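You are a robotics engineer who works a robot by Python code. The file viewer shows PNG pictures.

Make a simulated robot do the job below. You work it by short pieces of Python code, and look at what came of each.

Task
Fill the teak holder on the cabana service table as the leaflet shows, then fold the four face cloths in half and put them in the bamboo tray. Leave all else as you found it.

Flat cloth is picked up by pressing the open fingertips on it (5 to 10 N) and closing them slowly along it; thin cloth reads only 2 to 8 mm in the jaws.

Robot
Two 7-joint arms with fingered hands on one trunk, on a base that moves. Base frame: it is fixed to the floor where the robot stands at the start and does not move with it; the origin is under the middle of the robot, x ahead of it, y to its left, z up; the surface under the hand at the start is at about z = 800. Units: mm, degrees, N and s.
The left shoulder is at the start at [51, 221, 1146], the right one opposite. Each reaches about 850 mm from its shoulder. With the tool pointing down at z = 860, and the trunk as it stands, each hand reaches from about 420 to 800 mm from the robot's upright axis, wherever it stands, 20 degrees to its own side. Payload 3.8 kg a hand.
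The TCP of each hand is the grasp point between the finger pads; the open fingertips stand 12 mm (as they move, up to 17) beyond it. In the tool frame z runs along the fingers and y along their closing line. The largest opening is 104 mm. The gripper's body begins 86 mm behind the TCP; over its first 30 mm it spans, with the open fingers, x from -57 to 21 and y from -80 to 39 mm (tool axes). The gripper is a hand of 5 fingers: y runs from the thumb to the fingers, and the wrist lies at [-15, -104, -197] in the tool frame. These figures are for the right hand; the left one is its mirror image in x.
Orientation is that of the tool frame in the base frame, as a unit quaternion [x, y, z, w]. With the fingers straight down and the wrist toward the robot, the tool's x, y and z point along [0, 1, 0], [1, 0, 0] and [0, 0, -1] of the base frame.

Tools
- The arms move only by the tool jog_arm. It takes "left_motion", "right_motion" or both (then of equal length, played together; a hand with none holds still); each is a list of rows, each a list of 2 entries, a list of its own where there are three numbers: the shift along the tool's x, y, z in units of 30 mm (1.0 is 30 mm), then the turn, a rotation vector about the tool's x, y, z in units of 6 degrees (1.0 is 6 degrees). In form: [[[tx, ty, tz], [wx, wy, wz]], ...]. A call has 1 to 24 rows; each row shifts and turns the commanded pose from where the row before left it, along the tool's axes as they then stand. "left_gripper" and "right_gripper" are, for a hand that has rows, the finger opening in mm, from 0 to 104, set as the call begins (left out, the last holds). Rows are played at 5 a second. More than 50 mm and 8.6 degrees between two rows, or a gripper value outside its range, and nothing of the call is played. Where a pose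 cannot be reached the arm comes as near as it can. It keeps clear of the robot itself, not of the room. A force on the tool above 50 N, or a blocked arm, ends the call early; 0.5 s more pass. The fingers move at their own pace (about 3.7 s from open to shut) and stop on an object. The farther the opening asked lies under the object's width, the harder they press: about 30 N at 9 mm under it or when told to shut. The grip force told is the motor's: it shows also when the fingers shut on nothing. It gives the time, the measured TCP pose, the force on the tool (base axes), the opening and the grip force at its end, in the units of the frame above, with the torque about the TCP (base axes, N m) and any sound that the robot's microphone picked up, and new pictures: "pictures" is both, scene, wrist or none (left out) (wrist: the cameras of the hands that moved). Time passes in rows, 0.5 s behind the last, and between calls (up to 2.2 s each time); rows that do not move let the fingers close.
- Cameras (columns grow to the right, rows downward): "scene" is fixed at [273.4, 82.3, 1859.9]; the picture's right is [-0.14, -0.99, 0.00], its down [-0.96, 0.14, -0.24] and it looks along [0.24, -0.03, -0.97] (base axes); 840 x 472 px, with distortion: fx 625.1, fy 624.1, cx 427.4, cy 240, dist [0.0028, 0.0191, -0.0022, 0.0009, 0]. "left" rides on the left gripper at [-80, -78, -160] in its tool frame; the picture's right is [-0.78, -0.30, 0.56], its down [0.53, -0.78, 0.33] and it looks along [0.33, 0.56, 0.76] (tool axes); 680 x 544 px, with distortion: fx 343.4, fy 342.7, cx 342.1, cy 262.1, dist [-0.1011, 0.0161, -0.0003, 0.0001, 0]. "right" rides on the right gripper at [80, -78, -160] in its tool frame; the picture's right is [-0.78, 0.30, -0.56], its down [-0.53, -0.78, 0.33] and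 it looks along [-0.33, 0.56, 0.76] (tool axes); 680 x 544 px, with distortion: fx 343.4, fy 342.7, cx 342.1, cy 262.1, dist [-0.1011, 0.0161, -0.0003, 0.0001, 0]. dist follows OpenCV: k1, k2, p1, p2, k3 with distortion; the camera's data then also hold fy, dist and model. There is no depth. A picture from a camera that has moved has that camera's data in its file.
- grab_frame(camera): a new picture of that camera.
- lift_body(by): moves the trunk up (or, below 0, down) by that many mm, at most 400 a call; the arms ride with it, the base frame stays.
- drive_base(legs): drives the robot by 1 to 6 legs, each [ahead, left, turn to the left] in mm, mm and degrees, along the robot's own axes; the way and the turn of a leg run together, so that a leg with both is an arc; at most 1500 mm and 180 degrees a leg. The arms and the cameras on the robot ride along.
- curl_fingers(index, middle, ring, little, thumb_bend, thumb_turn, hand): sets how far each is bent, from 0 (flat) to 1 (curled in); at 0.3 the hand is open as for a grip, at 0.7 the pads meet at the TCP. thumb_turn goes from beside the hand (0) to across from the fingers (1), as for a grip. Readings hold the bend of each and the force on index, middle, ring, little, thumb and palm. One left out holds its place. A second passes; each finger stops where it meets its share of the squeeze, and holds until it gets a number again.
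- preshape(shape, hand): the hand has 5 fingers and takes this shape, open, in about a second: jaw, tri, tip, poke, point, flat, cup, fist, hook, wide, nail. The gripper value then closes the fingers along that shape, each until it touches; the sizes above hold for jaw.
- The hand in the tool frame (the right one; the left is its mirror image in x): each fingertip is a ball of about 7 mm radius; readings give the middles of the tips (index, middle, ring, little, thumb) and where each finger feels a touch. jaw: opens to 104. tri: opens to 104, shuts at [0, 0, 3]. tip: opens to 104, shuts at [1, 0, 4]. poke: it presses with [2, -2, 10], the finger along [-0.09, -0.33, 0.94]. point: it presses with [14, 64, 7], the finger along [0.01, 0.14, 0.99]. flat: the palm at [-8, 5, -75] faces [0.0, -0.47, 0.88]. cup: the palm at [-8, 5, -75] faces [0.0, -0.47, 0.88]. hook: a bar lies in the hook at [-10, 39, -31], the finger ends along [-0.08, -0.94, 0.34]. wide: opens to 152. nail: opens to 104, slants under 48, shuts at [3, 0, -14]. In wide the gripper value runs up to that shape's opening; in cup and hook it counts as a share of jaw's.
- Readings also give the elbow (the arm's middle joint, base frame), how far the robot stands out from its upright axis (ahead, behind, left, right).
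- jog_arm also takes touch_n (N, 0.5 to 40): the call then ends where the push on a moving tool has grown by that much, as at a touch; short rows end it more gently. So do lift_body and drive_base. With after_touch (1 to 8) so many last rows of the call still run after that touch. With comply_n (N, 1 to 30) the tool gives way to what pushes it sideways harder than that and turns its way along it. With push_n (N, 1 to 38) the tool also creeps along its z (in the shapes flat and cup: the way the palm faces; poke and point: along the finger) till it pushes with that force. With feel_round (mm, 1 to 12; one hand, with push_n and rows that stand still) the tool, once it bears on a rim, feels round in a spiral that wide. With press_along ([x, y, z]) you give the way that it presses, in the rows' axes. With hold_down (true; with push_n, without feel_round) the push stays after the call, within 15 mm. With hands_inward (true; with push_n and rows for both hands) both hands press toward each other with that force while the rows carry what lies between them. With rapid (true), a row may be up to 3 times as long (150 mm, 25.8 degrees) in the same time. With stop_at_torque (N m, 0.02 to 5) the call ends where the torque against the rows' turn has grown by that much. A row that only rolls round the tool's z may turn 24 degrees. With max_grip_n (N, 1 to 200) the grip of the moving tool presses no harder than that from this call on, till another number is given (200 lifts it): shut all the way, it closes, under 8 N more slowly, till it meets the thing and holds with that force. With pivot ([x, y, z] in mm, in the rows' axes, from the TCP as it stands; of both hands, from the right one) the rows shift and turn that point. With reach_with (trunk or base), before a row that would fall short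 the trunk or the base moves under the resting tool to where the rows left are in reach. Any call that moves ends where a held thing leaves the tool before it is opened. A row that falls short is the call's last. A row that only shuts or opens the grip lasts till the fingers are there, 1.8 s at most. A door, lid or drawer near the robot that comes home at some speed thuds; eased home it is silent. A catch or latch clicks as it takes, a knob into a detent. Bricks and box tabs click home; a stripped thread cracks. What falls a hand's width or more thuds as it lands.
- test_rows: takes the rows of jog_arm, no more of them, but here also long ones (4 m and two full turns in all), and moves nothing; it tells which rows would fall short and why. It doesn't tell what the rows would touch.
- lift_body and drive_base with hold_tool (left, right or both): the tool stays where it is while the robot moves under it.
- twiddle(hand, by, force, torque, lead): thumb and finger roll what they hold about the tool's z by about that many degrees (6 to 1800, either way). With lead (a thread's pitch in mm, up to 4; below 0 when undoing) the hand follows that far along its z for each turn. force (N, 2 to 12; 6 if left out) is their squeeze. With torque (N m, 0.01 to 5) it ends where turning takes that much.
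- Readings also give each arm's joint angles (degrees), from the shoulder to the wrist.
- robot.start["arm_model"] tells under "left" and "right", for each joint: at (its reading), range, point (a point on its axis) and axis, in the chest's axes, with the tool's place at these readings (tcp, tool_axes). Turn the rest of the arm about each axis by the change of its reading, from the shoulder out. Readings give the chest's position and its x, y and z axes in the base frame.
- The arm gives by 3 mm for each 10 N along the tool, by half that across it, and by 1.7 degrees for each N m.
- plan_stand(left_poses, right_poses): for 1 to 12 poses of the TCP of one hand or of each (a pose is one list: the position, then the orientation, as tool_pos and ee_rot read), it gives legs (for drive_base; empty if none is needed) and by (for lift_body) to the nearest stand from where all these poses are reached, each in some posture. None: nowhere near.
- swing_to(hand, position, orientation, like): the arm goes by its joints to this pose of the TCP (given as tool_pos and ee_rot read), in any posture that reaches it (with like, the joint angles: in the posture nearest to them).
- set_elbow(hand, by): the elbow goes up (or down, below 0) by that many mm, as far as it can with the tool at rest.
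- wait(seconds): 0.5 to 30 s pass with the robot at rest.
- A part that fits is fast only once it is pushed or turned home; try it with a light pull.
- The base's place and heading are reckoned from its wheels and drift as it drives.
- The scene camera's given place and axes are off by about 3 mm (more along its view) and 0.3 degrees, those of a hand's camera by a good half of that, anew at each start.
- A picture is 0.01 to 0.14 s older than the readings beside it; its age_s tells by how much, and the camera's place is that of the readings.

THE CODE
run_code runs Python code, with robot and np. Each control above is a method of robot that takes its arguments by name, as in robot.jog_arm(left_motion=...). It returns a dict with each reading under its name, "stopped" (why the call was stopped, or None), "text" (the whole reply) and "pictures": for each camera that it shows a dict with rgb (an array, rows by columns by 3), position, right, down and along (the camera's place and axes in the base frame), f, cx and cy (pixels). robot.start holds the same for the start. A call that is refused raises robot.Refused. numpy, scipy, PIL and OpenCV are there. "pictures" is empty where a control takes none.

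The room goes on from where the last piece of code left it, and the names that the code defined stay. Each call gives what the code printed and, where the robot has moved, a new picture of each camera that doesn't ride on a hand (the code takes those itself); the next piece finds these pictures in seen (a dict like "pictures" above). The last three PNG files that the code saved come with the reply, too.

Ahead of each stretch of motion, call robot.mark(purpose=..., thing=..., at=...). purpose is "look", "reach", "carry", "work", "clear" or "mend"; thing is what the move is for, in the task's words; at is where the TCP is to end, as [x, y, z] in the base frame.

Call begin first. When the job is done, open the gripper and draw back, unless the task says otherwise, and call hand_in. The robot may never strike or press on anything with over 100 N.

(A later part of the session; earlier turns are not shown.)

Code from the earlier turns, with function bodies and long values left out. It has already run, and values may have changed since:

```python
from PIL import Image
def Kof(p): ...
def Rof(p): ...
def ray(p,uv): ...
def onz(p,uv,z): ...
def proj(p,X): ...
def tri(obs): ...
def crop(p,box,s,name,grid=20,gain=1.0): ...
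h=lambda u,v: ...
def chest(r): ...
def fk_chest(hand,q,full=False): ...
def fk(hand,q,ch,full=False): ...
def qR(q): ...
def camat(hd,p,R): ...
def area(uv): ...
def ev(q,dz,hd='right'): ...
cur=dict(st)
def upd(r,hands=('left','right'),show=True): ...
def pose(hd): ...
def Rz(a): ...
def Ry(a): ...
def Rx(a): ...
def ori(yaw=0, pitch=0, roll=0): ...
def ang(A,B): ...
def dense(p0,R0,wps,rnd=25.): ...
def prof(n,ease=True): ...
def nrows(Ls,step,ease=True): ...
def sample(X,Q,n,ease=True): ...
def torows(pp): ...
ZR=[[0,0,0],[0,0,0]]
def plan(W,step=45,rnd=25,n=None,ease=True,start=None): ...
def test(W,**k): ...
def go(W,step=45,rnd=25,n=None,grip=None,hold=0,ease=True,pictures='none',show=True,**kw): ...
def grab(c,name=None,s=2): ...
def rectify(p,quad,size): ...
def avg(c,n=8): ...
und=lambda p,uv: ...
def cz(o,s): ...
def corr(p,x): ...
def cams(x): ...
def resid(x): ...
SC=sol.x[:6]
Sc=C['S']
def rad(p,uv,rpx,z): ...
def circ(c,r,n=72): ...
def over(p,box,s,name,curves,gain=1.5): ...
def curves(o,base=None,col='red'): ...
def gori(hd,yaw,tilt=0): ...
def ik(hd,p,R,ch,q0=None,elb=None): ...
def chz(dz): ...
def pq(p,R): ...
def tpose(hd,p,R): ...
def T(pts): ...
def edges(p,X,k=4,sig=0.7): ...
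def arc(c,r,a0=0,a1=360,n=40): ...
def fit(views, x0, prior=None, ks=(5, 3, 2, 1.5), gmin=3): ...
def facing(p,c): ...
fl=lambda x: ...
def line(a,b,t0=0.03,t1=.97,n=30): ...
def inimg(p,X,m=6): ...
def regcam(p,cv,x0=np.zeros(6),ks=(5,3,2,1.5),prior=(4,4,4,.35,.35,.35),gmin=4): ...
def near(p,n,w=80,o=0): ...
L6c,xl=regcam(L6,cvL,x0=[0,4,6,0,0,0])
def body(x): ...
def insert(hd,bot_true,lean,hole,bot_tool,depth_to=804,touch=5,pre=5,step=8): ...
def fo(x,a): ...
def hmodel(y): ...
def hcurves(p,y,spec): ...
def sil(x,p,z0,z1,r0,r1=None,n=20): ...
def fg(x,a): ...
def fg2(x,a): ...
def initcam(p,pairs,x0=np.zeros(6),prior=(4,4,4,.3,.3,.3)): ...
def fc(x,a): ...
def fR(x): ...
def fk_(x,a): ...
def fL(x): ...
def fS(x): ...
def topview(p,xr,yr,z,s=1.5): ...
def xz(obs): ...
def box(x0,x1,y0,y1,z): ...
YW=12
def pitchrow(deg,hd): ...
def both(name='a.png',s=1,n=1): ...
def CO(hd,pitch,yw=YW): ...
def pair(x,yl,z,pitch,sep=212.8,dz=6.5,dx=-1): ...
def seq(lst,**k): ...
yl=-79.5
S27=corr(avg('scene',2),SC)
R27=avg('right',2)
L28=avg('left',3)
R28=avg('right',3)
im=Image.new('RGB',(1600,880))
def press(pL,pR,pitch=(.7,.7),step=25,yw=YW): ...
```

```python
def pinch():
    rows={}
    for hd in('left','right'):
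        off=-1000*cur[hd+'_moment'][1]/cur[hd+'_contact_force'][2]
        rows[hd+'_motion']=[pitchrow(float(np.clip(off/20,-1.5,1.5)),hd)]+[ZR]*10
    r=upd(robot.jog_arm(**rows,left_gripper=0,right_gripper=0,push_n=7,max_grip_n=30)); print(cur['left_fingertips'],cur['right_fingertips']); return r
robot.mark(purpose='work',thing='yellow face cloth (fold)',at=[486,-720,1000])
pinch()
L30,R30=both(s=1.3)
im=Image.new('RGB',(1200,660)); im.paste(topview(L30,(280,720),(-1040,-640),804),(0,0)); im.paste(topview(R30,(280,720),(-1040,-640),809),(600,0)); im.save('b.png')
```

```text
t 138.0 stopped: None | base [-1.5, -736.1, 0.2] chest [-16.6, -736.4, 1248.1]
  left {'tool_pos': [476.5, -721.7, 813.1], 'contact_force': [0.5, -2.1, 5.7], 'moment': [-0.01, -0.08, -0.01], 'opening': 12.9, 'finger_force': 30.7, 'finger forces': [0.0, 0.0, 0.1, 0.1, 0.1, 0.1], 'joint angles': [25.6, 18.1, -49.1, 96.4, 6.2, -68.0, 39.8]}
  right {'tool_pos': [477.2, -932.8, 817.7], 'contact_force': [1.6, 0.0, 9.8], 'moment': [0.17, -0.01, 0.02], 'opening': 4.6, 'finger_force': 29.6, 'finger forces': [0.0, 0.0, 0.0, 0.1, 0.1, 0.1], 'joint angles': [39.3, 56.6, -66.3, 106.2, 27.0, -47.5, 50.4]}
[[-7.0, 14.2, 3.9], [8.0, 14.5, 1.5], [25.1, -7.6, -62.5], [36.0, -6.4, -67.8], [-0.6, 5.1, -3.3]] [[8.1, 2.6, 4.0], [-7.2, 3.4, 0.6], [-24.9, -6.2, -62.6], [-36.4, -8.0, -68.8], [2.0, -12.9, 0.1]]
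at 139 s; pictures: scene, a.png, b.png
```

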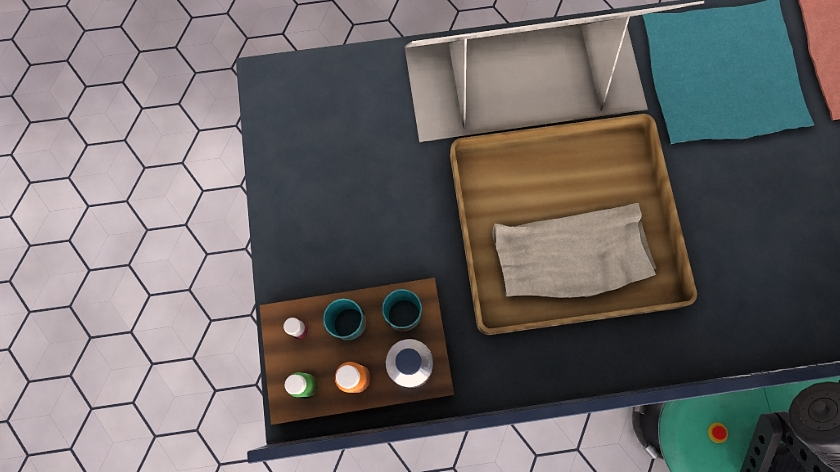

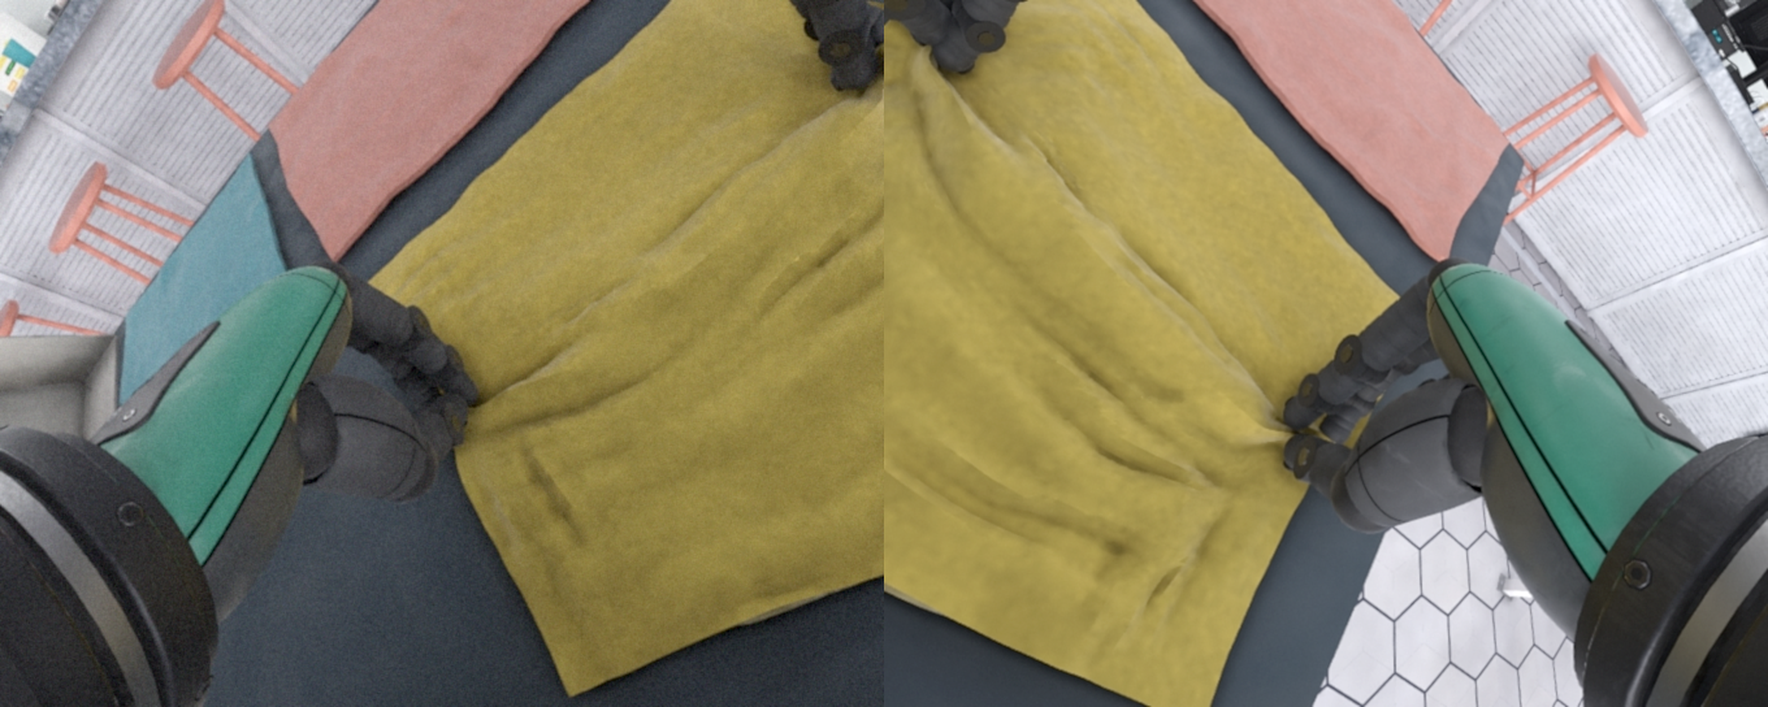

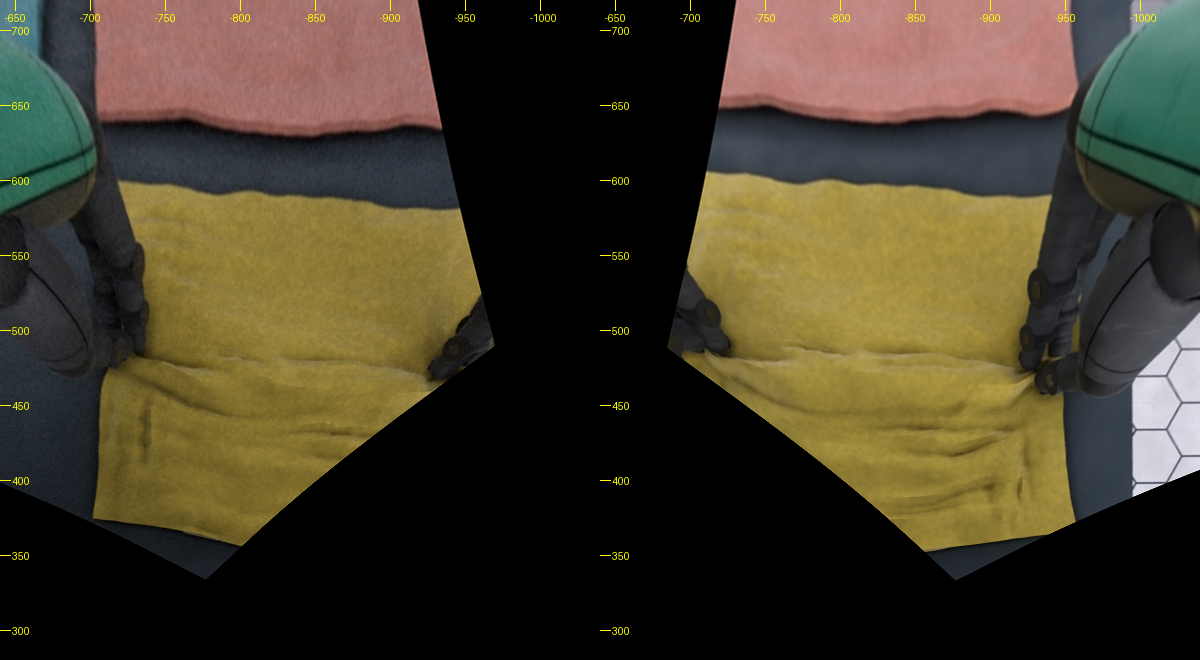

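```python
pl,Rl=pose('left'); pr,Rr_=pose('right')
W={'left':[(pl+[-2,0,40],Rl),(np.array([475,pl[1],1002.]),CO('left',.8))],'right':[(pr+[2,0,40],Rr_),(np.array([490,pr[1]-2,1008.]),CO('right',.8))]}
r=test(W,step=20); assert 'every row' in r['text']
r=go(W,step=20,hold=2); print(cur['left_fingertips'],cur['right_fingertips'],cur['left_elbow'])
L31,R31=both(s=1.3,n=2)
```

```text
11 rows: every row is in reach
left fingertips at the last pose, as now bent (base frame): [[484.0, -731.0, 995.0], [491.0, -715.0, 998.0], [476.0, -696.0, 1064.0], [478.0, -684.0, 1069.0], [482.0, -723.0, 1002.0]]
right fingertips at the last pose, as now bent (base frame): [[489.0, -926.0, 999.0], [495.0, -943.0, 1000.0], [490.0, -960.0, 1068.0], [491.0, -972.0, 1073.0], [476.0, -936.0, 1001.0]]
t 139.8 stopped: stopped in row 4 (left hand): the held thing left the tool; the commanded pose is now the measured one | base [-1.6, -736.1, 0.2] chest [-15.0, -736.6, 1248.1]
  left {'tool_pos': [474.9, -720.8, 855.3], 'contact_force': [-0.2, -0.1, -0.2], 'moment': [0.0, -0.03, 0.0], 'opening': 0.0, 'finger_force': 0.0, 'finger forces': [0.0, 0.0, 0.0, 0.0, 0.1, 0.0], 'joint angles': [27.2, 18.5, -47.4, 102.4, 8.4, -75.2, 38.6]}
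  right {'tool_pos': [478.9, -933.7, 858.4], 'contact_force': [-0.2, 0.0, -0.3], 'moment': [0.04, -0.04, 0.02], 'opening': 0.0, 'finger_force': 29.6, 'finger forces': [0.0, 0.1, 0.1, 0.0, 0.1, 0.1], 'joint angles': [42.1, 59.1, -64.2, 111.3, 32.1, -52.5, 48.3]}
[[-9.7, 4.4, 3.8], [9.0, 6.5, 3.3], [25.2, -6.1, -56.4], [35.4, -8.9, -62.0], [-0.8, 8.3, -0.9]] [[9.8, 2.2, 4.2], [-10.0, 2.2, 2.4], [-24.4, -4.2, -64.0], [-36.5, -5.7, -70.1], [1.6, -13.5, 1.3]] [159.0, -443.0, 995.9]
at 140 s; pictures: scene, a.png
```

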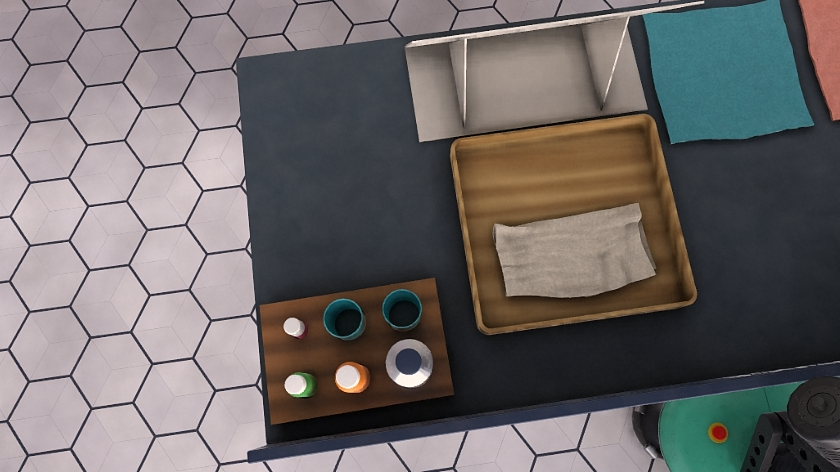

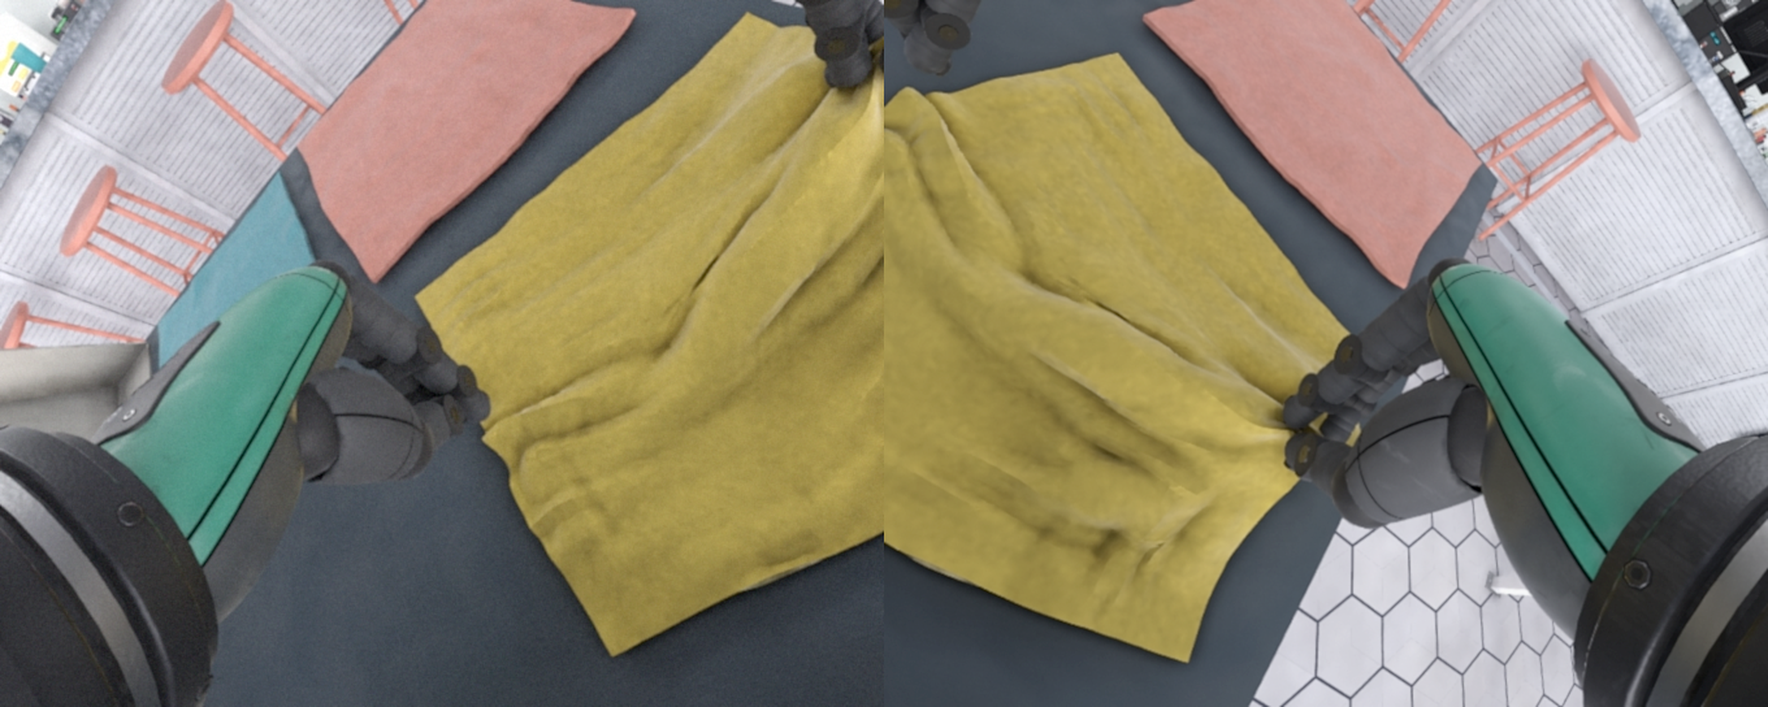

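```python
im=Image.new('RGB',(1500,1000)); im.paste(topview(L31,(300,700),(-950,-650),804,s=2.5),(0,0)); im.paste(topview(R31,(300,700),(-950,-650),810,s=2.5),(750,0)); im.save('a.png')
```

```text
at 140 s; pictures: a.png
```

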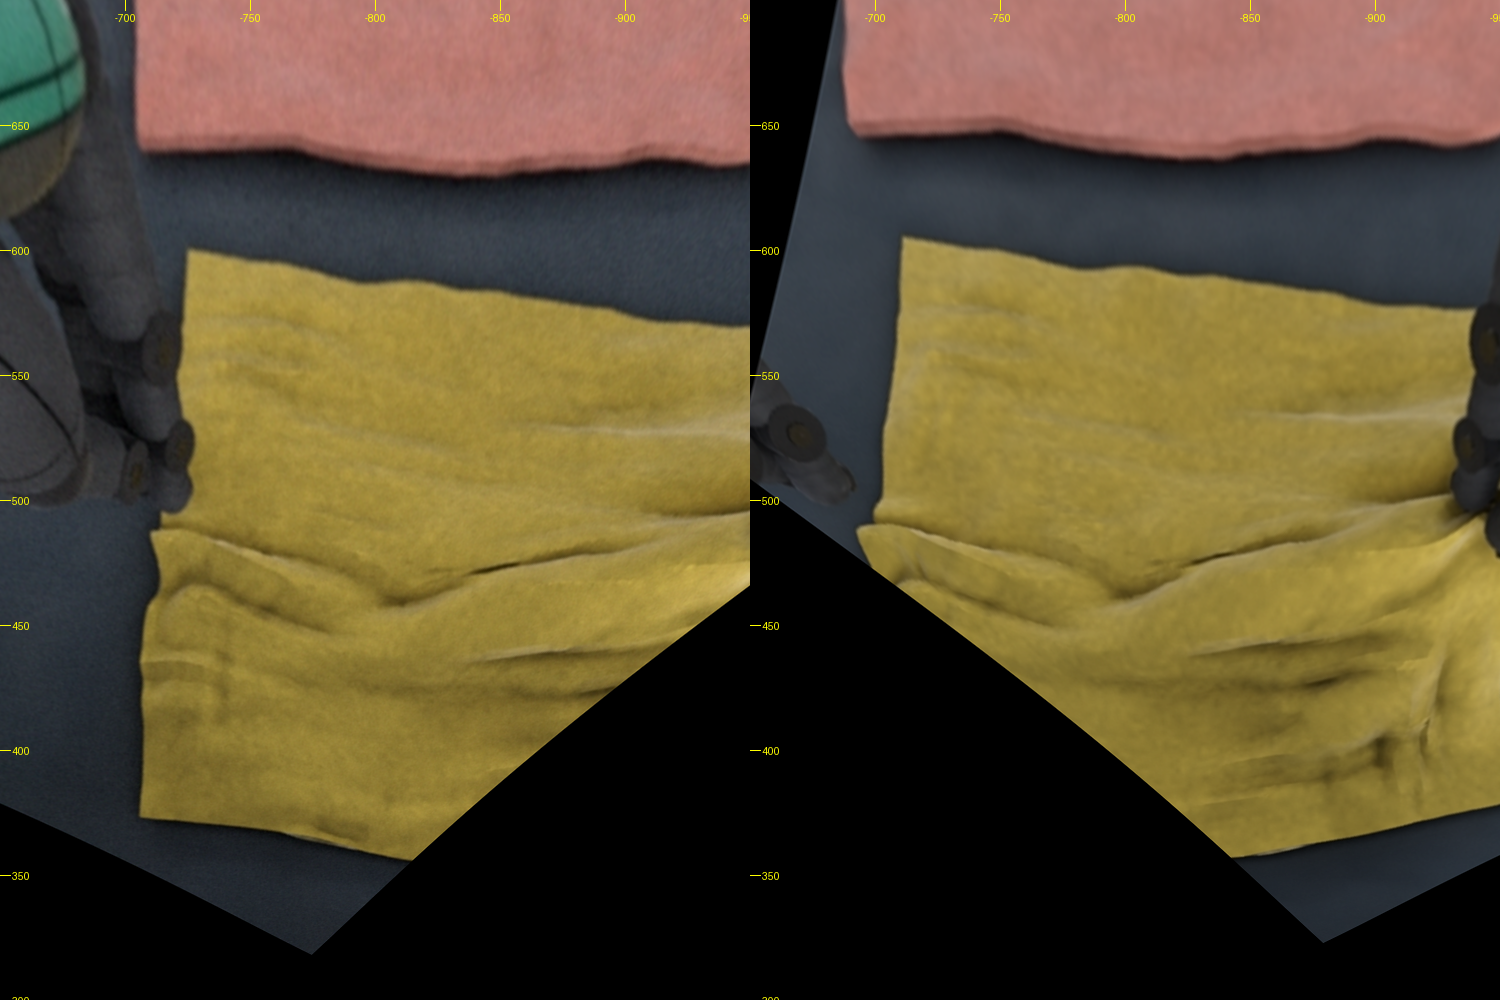

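```python
robot.mark(purpose='mend',thing='yellow face cloth',at=[482,-739,813])
Rm=CO('left',.7)
r=go({'left':[(np.array([482,-739,846.]),Rm),(np.array([482,-739,820.]),Rm)]},n=9,rnd=5,grip={'left':50})
r=upd(robot.jog_arm(left_motion=[ZR]*5,push_n=7),['left']); print('offset',-1000*cur['left_moment'][1]/cur['left_contact_force'][2],cur['left_fingertips'])
L32,R32=both(s=1.3)
```

```text
t 142.1 stopped: None | base [-1.5, -736.1, 0.2] chest [-15.2, -736.6, 1248.1]
  left {'tool_pos': [481.4, -738.9, 820.3], 'contact_force': [0.2, 0.0, 0.1], 'moment': [0.0, 0.03, 0.0], 'opening': 49.9, 'finger_force': 0.1, 'finger forces': [0.0, 0.0, 0.0, 0.0, 0.0, 0.1], 'joint angles': [26.7, 15.3, -49.6, 95.2, 4.5, -69.2, 40.1]}
t 143.6 stopped: None | base [-1.6, -736.1, 0.2] chest [-16.1, -736.5, 1248.1]
  left {'tool_pos': [482.2, -739.1, 813.5], 'contact_force': [-0.9, 0.6, 6.4], 'moment': [0.03, 0.08, 0.01], 'opening': 50.6, 'finger_force': 0.0, 'finger forces': [0.0, 0.0, 0.0, 0.0, 0.0, 0.0], 'joint angles': [26.5, 15.0, -49.8, 93.9, 4.1, -68.0, 40.3]}
offset -12.5 [[-7.8, 32.0, 4.0], [8.7, 32.2, 4.4], [24.9, -7.7, -54.9], [35.8, -7.5, -61.5], [-0.7, -33.3, 2.6]]
at 144 s; pictures: scene, a.png
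```

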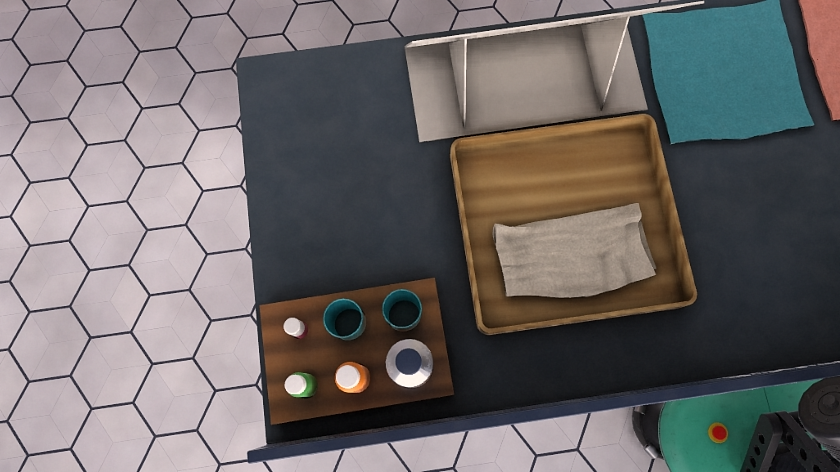

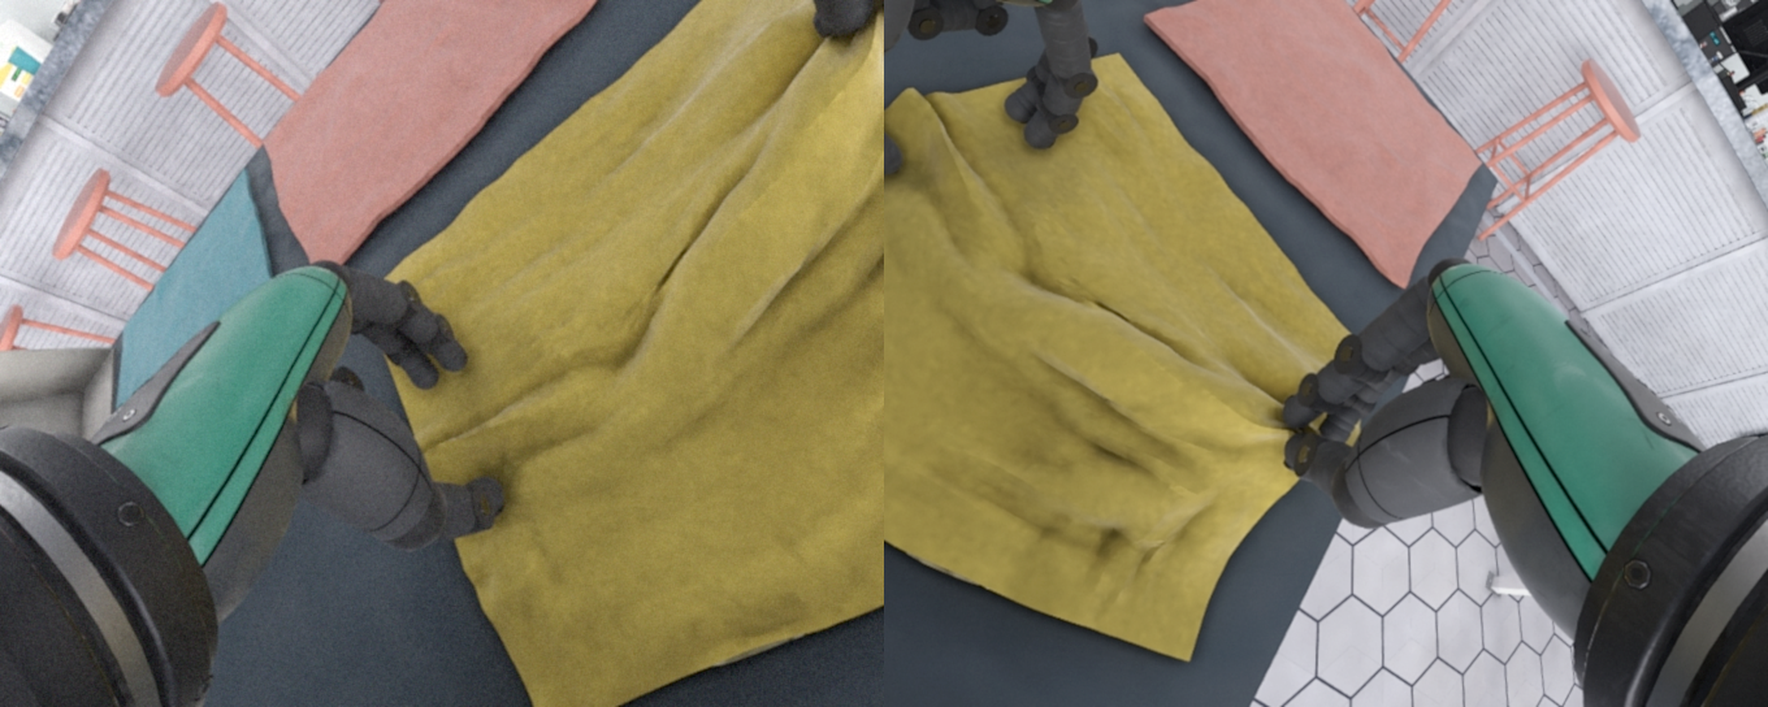

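```python
r=upd(robot.jog_arm(left_motion=[ZR]*11,left_gripper=0,push_n=7,max_grip_n=24),['left']); print(cur['left_fingertips'])
L33,R33=both(s=1.3)
```

```text
t 147.6 stopped: None | base [-1.5, -736.1, 0.2] chest [-15.3, -736.9, 1248.2]
  left {'tool_pos': [483.9, -739.7, 813.7], 'contact_force': [4.1, -0.2, 7.9], 'moment': [-0.02, -0.03, -0.04], 'opening': 0.7, 'finger_force': 23.7, 'finger forces': [0.0, 0.0, 0.0, 0.0, 0.0, 0.1], 'joint angles': [26.5, 15.0, -49.7, 93.8, 3.7, -67.5, 40.3]}
[[-9.8, 5.1, 3.8], [8.9, 2.5, 4.9], [24.5, -3.3, -64.7], [36.7, -5.7, -70.2], [-1.7, -12.4, 1.9]]
at 148 s; pictures: scene, a.png
```

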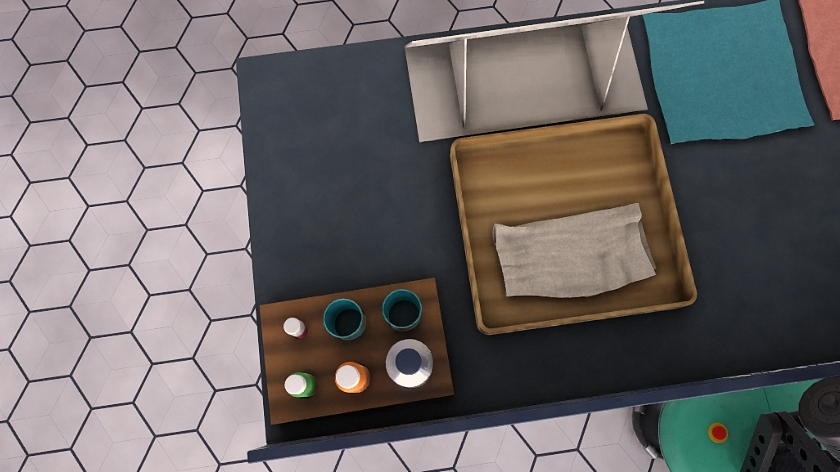

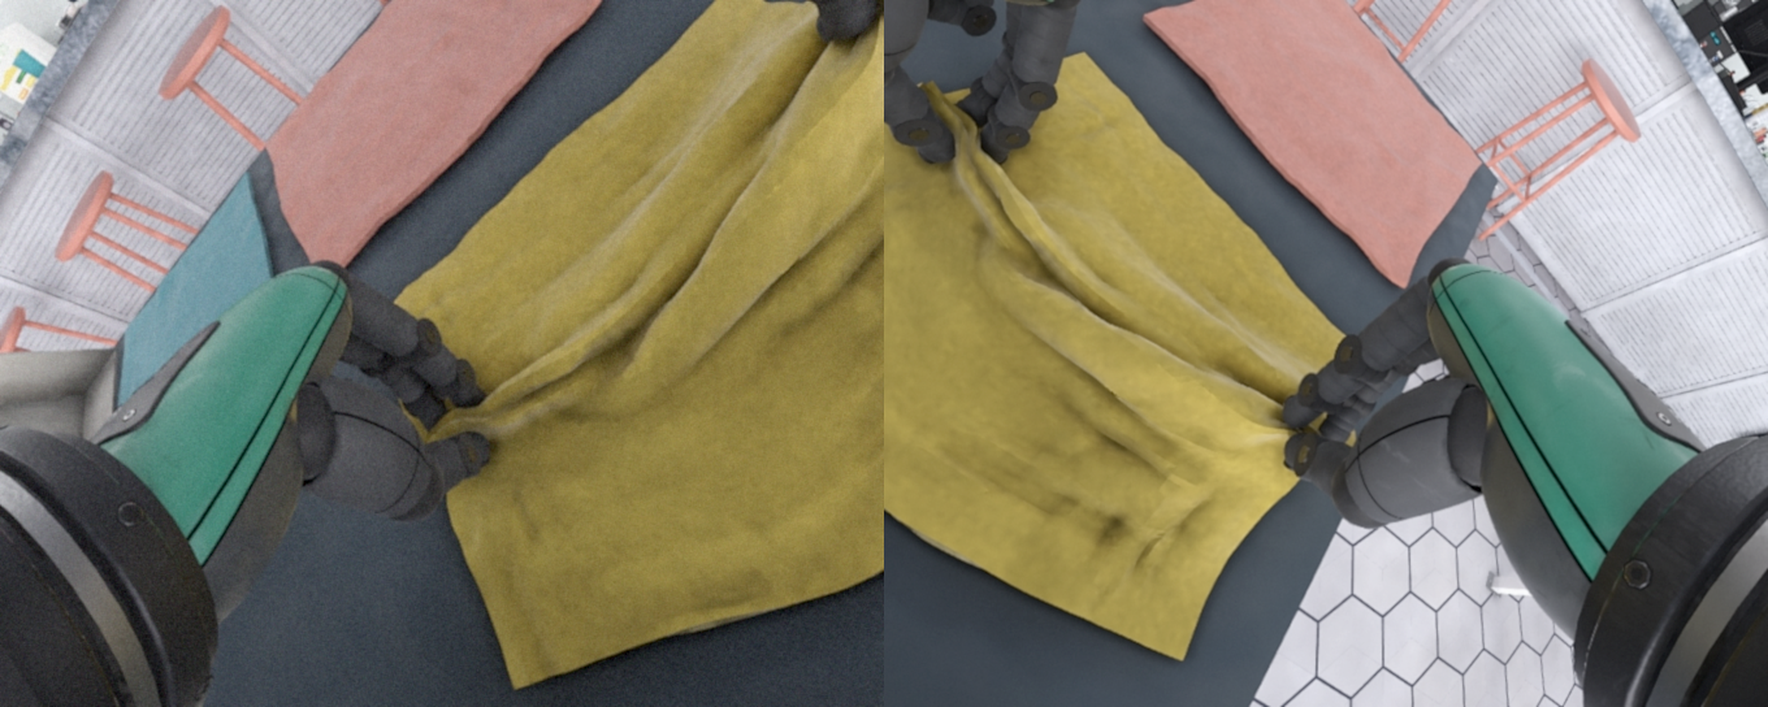

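```python
pl,Rl=pose('left'); pr,Rr_=pose('right')
robot.mark(purpose='work',thing='yellow face cloth (fold)',at=[490,-732,1000])
W={'left':[(pl+[0,2,45],Rl),(np.array([490,-731,1000.]),CO('left',.8))],'right':[(np.array([489,-934.5,1006.]),CO('right',.8))]}
r=test(W,step=20); assert 'every row' in r['text']
r=go(W,step=20,hold=2); print(cur['left_fingertips'],cur['right_fingertips'],cur['left_elbow'])
L34,R34=both(s=1.3,n=2)
```

```text
11 rows: every row is in reach
left fingertips at the last pose, as now bent (base frame): [[492.0, -742.0, 992.0], [494.0, -723.0, 992.0], [490.0, -706.0, 1061.0], [492.0, -694.0, 1067.0], [476.0, -730.0, 994.0]]
right fingertips at the last pose, as now bent (base frame): [[489.0, -924.0, 1003.0], [493.0, -943.0, 1004.0], [489.0, -960.0, 1072.0], [490.0, -972.0, 1077.0], [476.0, -935.0, 1005.0]]
t 150.3 stopped: None | base [-1.6, -736.1, 0.2] chest [-15.2, -736.6, 1248.3]
  left {'tool_pos': [489.7, -731.1, 995.8], 'contact_force': [0.4, -2.0, -0.2], 'moment': [-0.01, 0.03, 0.01], 'opening': 0.0, 'finger_force': 24.0, 'finger forces': [0.1, 0.0, 0.0, 0.0, 0.0, 0.0], 'joint angles': [39.6, 12.5, -42.0, 108.6, 14.3, -95.2, 34.9]}
  right {'tool_pos': [489.3, -934.1, 1006.8], 'contact_force': [-0.5, 1.6, -0.1], 'moment': [0.1, -0.06, 0.03], 'opening': 0.0, 'finger_force': 30.2, 'finger forces': [0.0, 0.0, 0.1, 0.0, 0.0, 0.0], 'joint angles': [54.6, 62.2, -54.7, 119.4, 51.0, -69.2, 41.3]}
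[[-10.8, 3.8, 4.0], [8.2, 1.2, 4.9], [24.5, -3.3, -64.7], [36.7, -5.7, -70.2], [-2.5, -13.7, 3.0]] [[9.8, 2.2, 4.2], [-8.7, 1.4, 3.2], [-24.4, -4.2, -64.0], [-36.5, -5.7, -70.1], [1.6, -13.5, 1.3]] [215.1, -470.9, 1028.0]
at 152 s; pictures: scene, a.png
```

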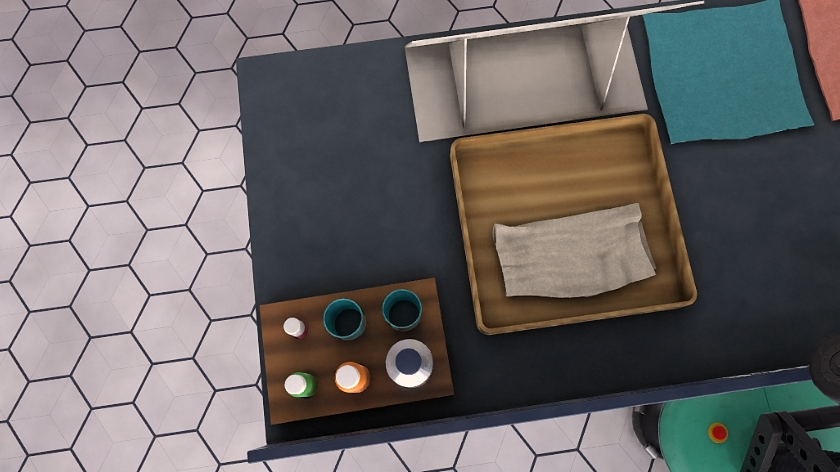

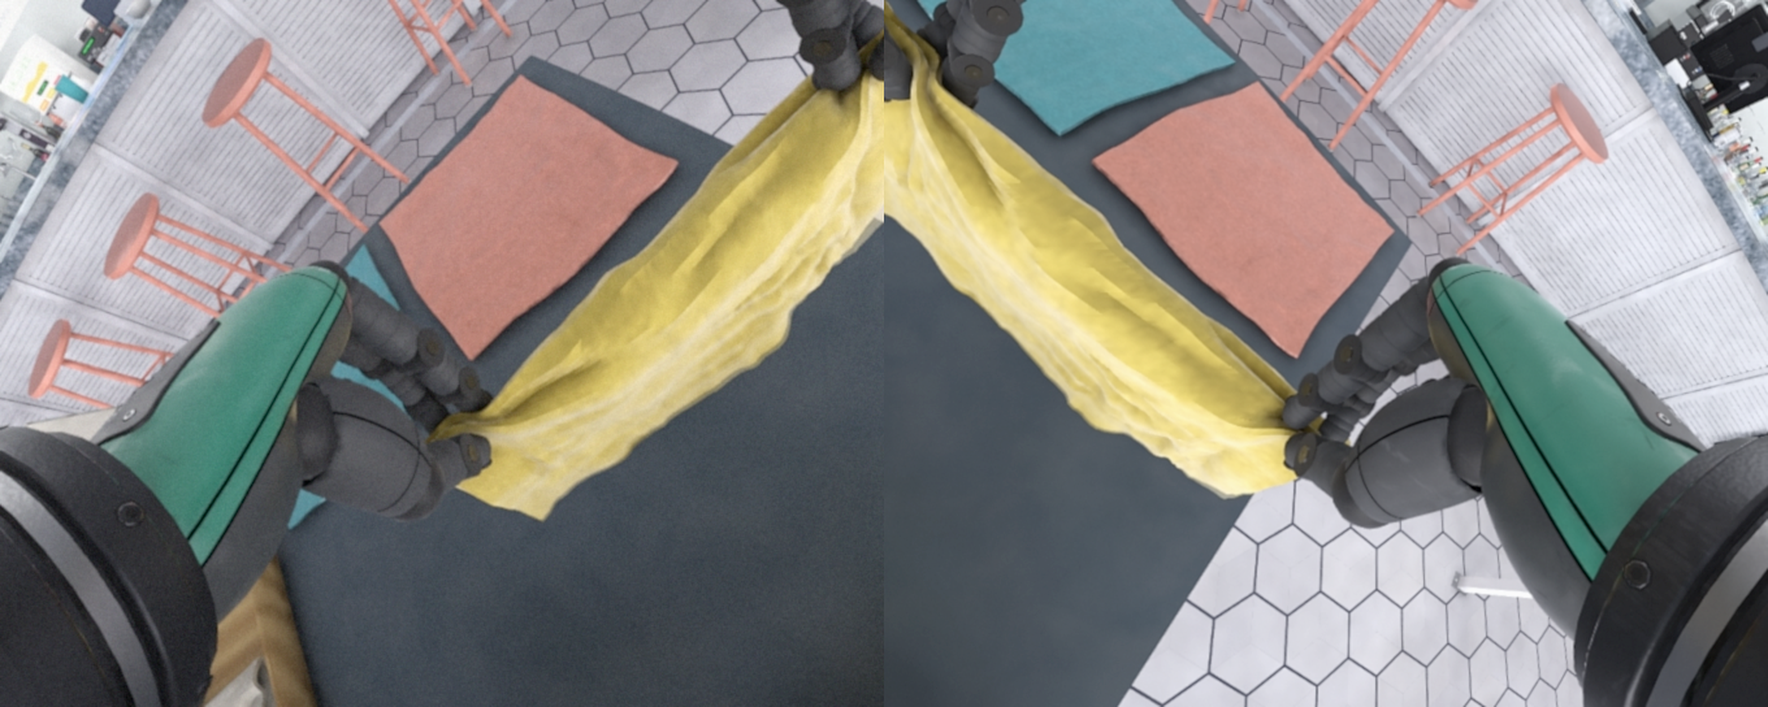

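```python
robot.mark(purpose='carry',thing='yellow face cloth',at=[512,-88,842])
r=upd(robot.drive_base(legs=[[0,365,0]])); assert not r['stopped']
pl,Rl=pose('left'); pr,Rr_=pose('right'); sep=pl[1]-pr[1]-1; print(sep)
yl=-88
W=seq([(445,yl-45,1000,.8),(426,yl,990,.8),(422,yl,968,.8)],sep=sep,dz=8)
r=test(W,step=36,rnd=30); assert 'every row' in r['text']
r=go(W,step=36,rnd=30,hold=3); print(cur['left_elbow'],cur['right_elbow'])
L35,R35=both(s=1.3,n=2)
S35=corr(grab('scene'),SC); crop(S35,(430,100,730,360),4.5,'b.png',gain=1.3)
```

```text
t 154.7 stopped: None | base [-4.6, -373.5, -0.1] chest [-18.4, -370.8, 1248.3]
  left {'tool_pos': [486.6, -365.6, 995.5], 'contact_force': [0.2, -1.7, 0.1], 'moment': [-0.04, 0.03, 0.01], 'opening': 0.0, 'finger_force': 24.1, 'finger forces': [0.0, 0.0, 0.0, 0.0, 0.0, 0.0], 'joint angles': [39.6, 12.5, -42.0, 108.6, 14.3, -95.1, 34.9]}
  right {'tool_pos': [486.4, -568.6, 1006.7], 'contact_force': [-0.3, 1.7, 0.0], 'moment': [0.09, -0.03, 0.03], 'opening': 0.0, 'finger_force': 30.0, 'finger forces': [0.0, 0.0, 0.0, 0.1, 0.0, 0.1], 'joint angles': [54.6, 62.2, -54.7, 119.4, 51.0, -69.2, 41.3]}
202.0
11 rows: every row is in reach
left fingertips at the last pose, as now bent (base frame): [[422.0, -100.0, 964.0], [425.0, -80.0, 963.0], [422.0, -63.0, 1033.0], [423.0, -51.0, 1039.0], [408.0, -88.0, 965.0]]
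right fingertips at the last pose, as now bent (base frame): [[421.0, -281.0, 973.0], [425.0, -299.0, 974.0], [421.0, -316.0, 1041.0], [422.0, -328.0, 1046.0], [408.0, -292.0, 974.0]]
t 157.5 stopped: None | base [-4.6, -373.7, -0.1] chest [-18.3, -371.8, 1248.1]
  left {'tool_pos': [422.1, -88.3, 968.0], 'contact_force': [0.1, -1.4, -0.1], 'moment': [-0.03, 0.01, 0.01], 'opening': 0.0, 'finger_force': 23.8, 'finger forces': [0.0, 0.0, 0.1, 0.1, 0.1, 0.1], 'joint angles': [-0.8, 46.4, 4.2, 128.0, 43.8, -78.1, 13.5]}
  right {'tool_pos': [420.7, -290.0, 976.5], 'contact_force': [-0.5, 1.4, 0.1], 'moment': [0.05, -0.05, 0.01], 'opening': 0.0, 'finger_force': 29.5, 'finger forces': [0.0, 0.0, 0.0, 0.0, 0.1, 0.0], 'joint angles': [60.4, 15.6, -73.7, 109.8, 25.8, -92.9, 67.7]}
[37.2, 62.1, 1044.9] [270.1, -642.9, 1097.9]
at 158 s; pictures: scene, a.png, b.png
```

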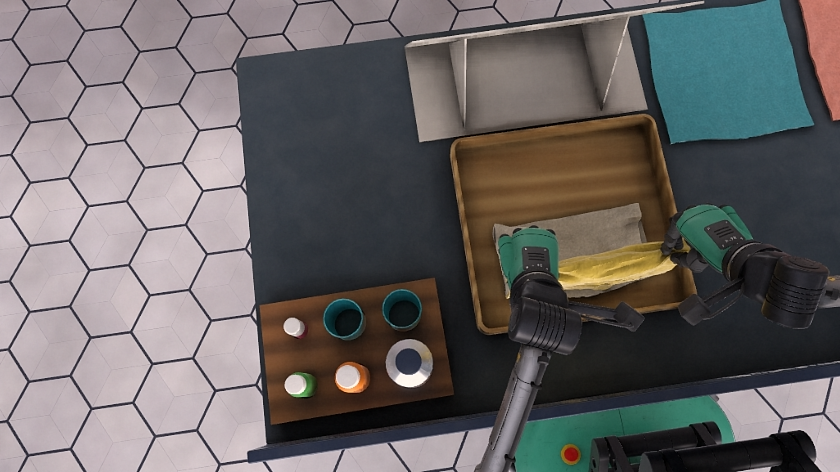

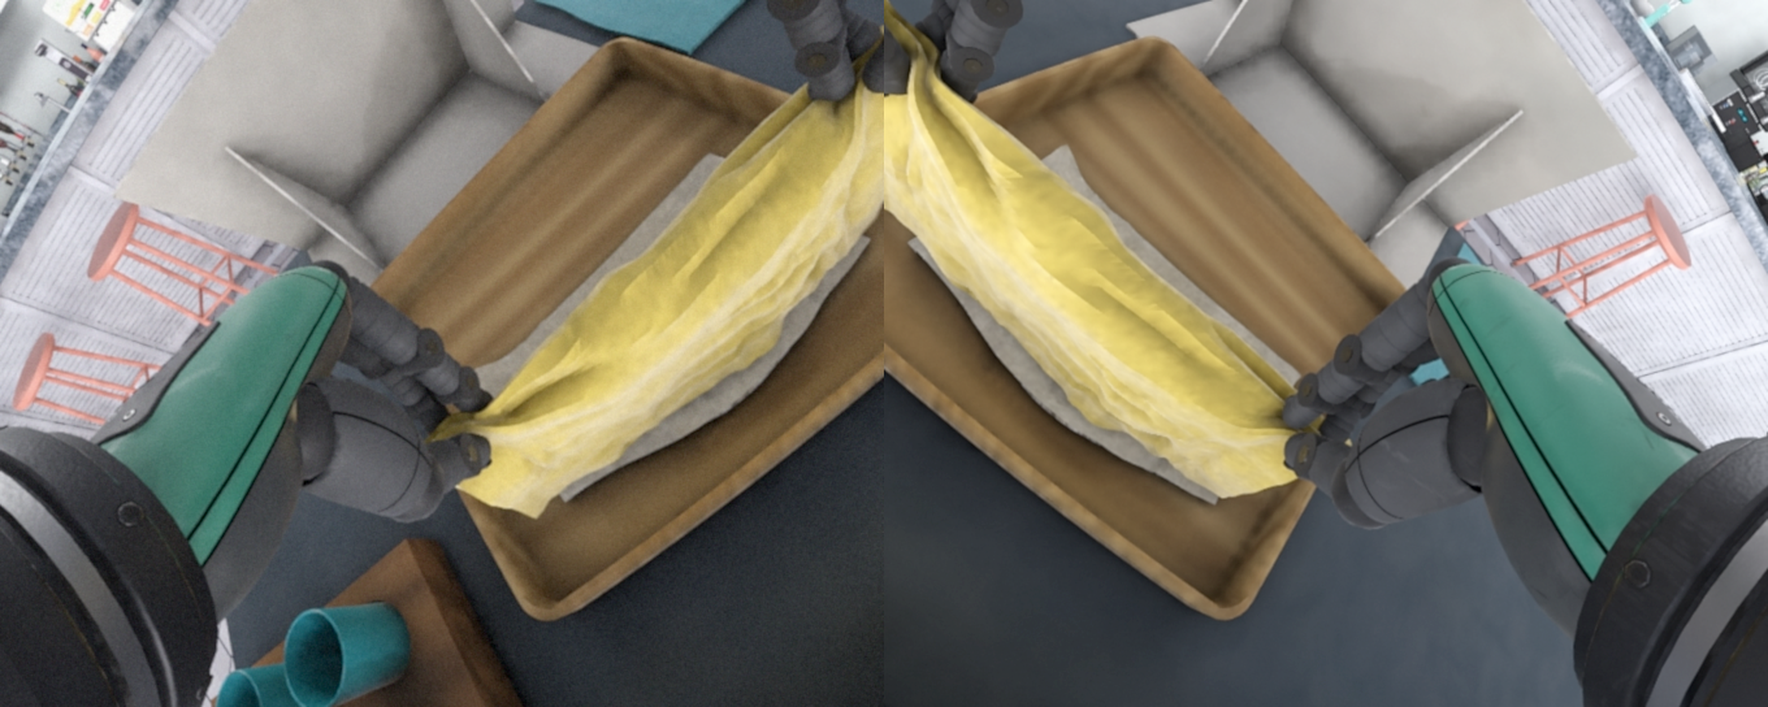

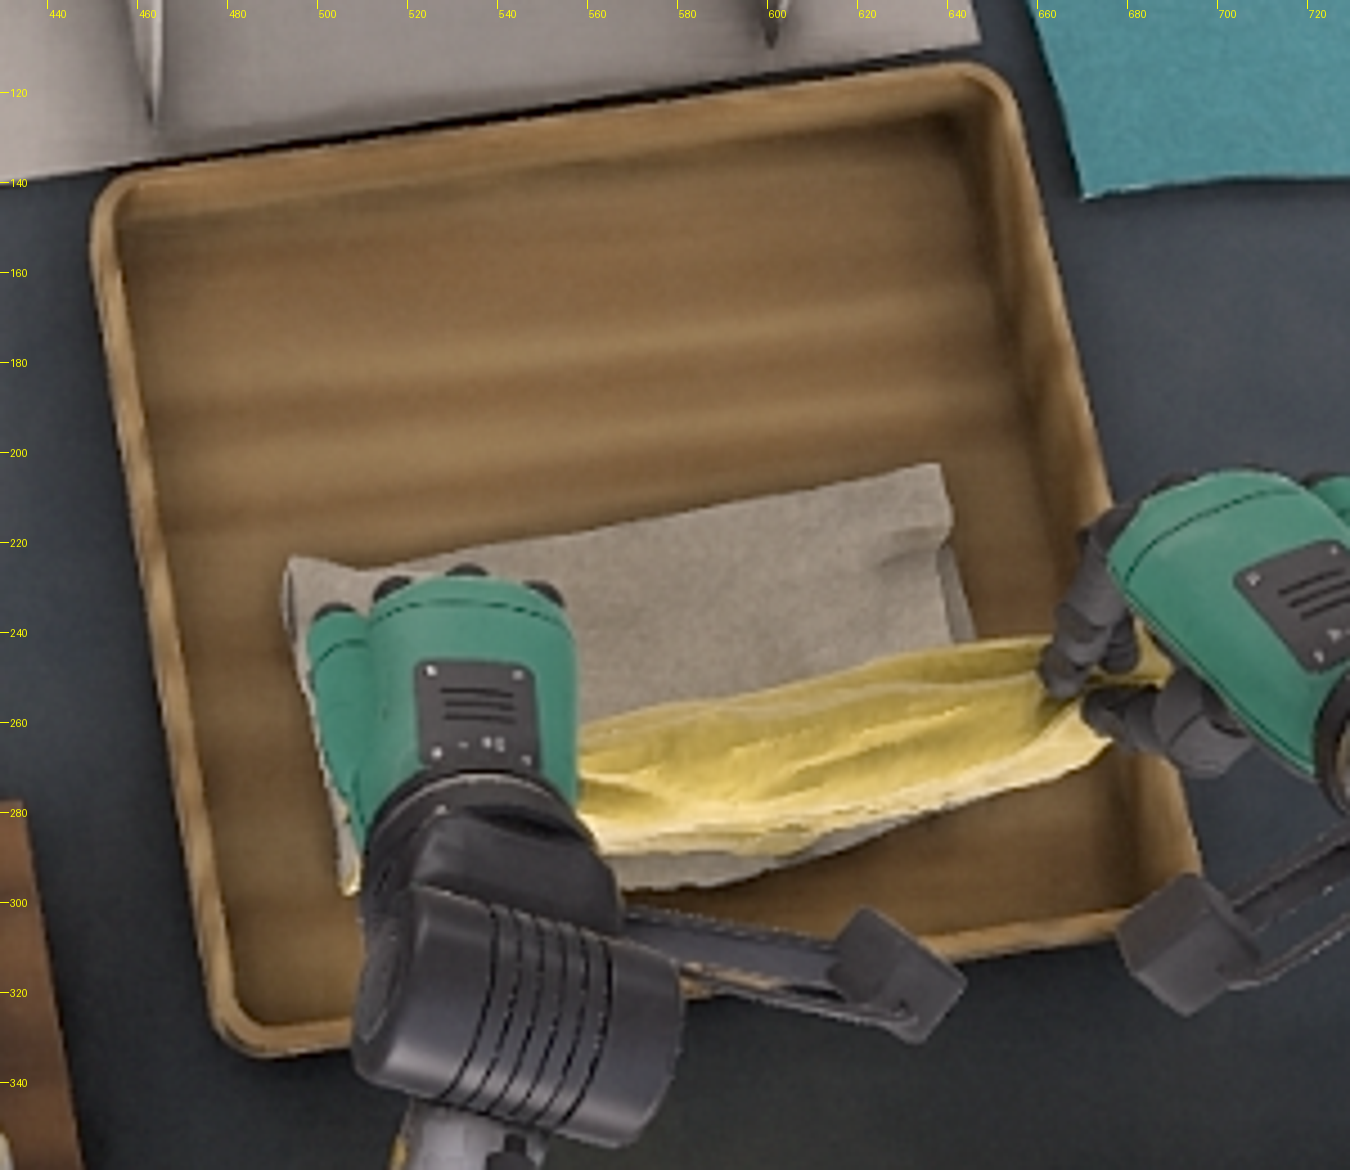

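```python
S35=corr(avg('scene',4),SC); L35=avg('left',4); R35=avg('right',4)
crop(S35,(550,215,710,305),9,'a.png',gain=1.0,grid=10)
crop(R35,(130,150,400,400),4.5,'b.png',gain=.8); crop(L35,(500,0,680,240),5,'c.png',gain=.8)
for uv in ((560,259),(600,252),(625,246),(645,241),(662,240),(600,289),(640,279),(668,270),(506,297)): print(uv,[onz(Sc,uv,z)[:2].round().tolist() for z in (850,900,950)])
```

```text
(560, 259) [[457.0, -159.0], [448.0, -147.0], [439.0, -135.0]]
(600, 252) [[459.0, -227.0], [450.0, -212.0], [441.0, -196.0]]
(625, 246) [[463.0, -270.0], [454.0, -252.0], [445.0, -235.0]]
(645, 241) [[467.0, -304.0], [457.0, -285.0], [448.0, -266.0]]
(662, 240) [[465.0, -333.0], [455.0, -312.0], [446.0, -291.0]]
(600, 289) [[398.0, -214.0], [392.0, -200.0], [386.0, -185.0]]
(640, 279) [[405.0, -282.0], [399.0, -264.0], [392.0, -246.0]]
(668, 270) [[414.0, -331.0], [407.0, -310.0], [400.0, -290.0]]
(506, 297) [[407.0, -61.0], [400.0, -54.0], [394.0, -46.0]]
at 158 s; pictures: a.png, b.png, c.png
```

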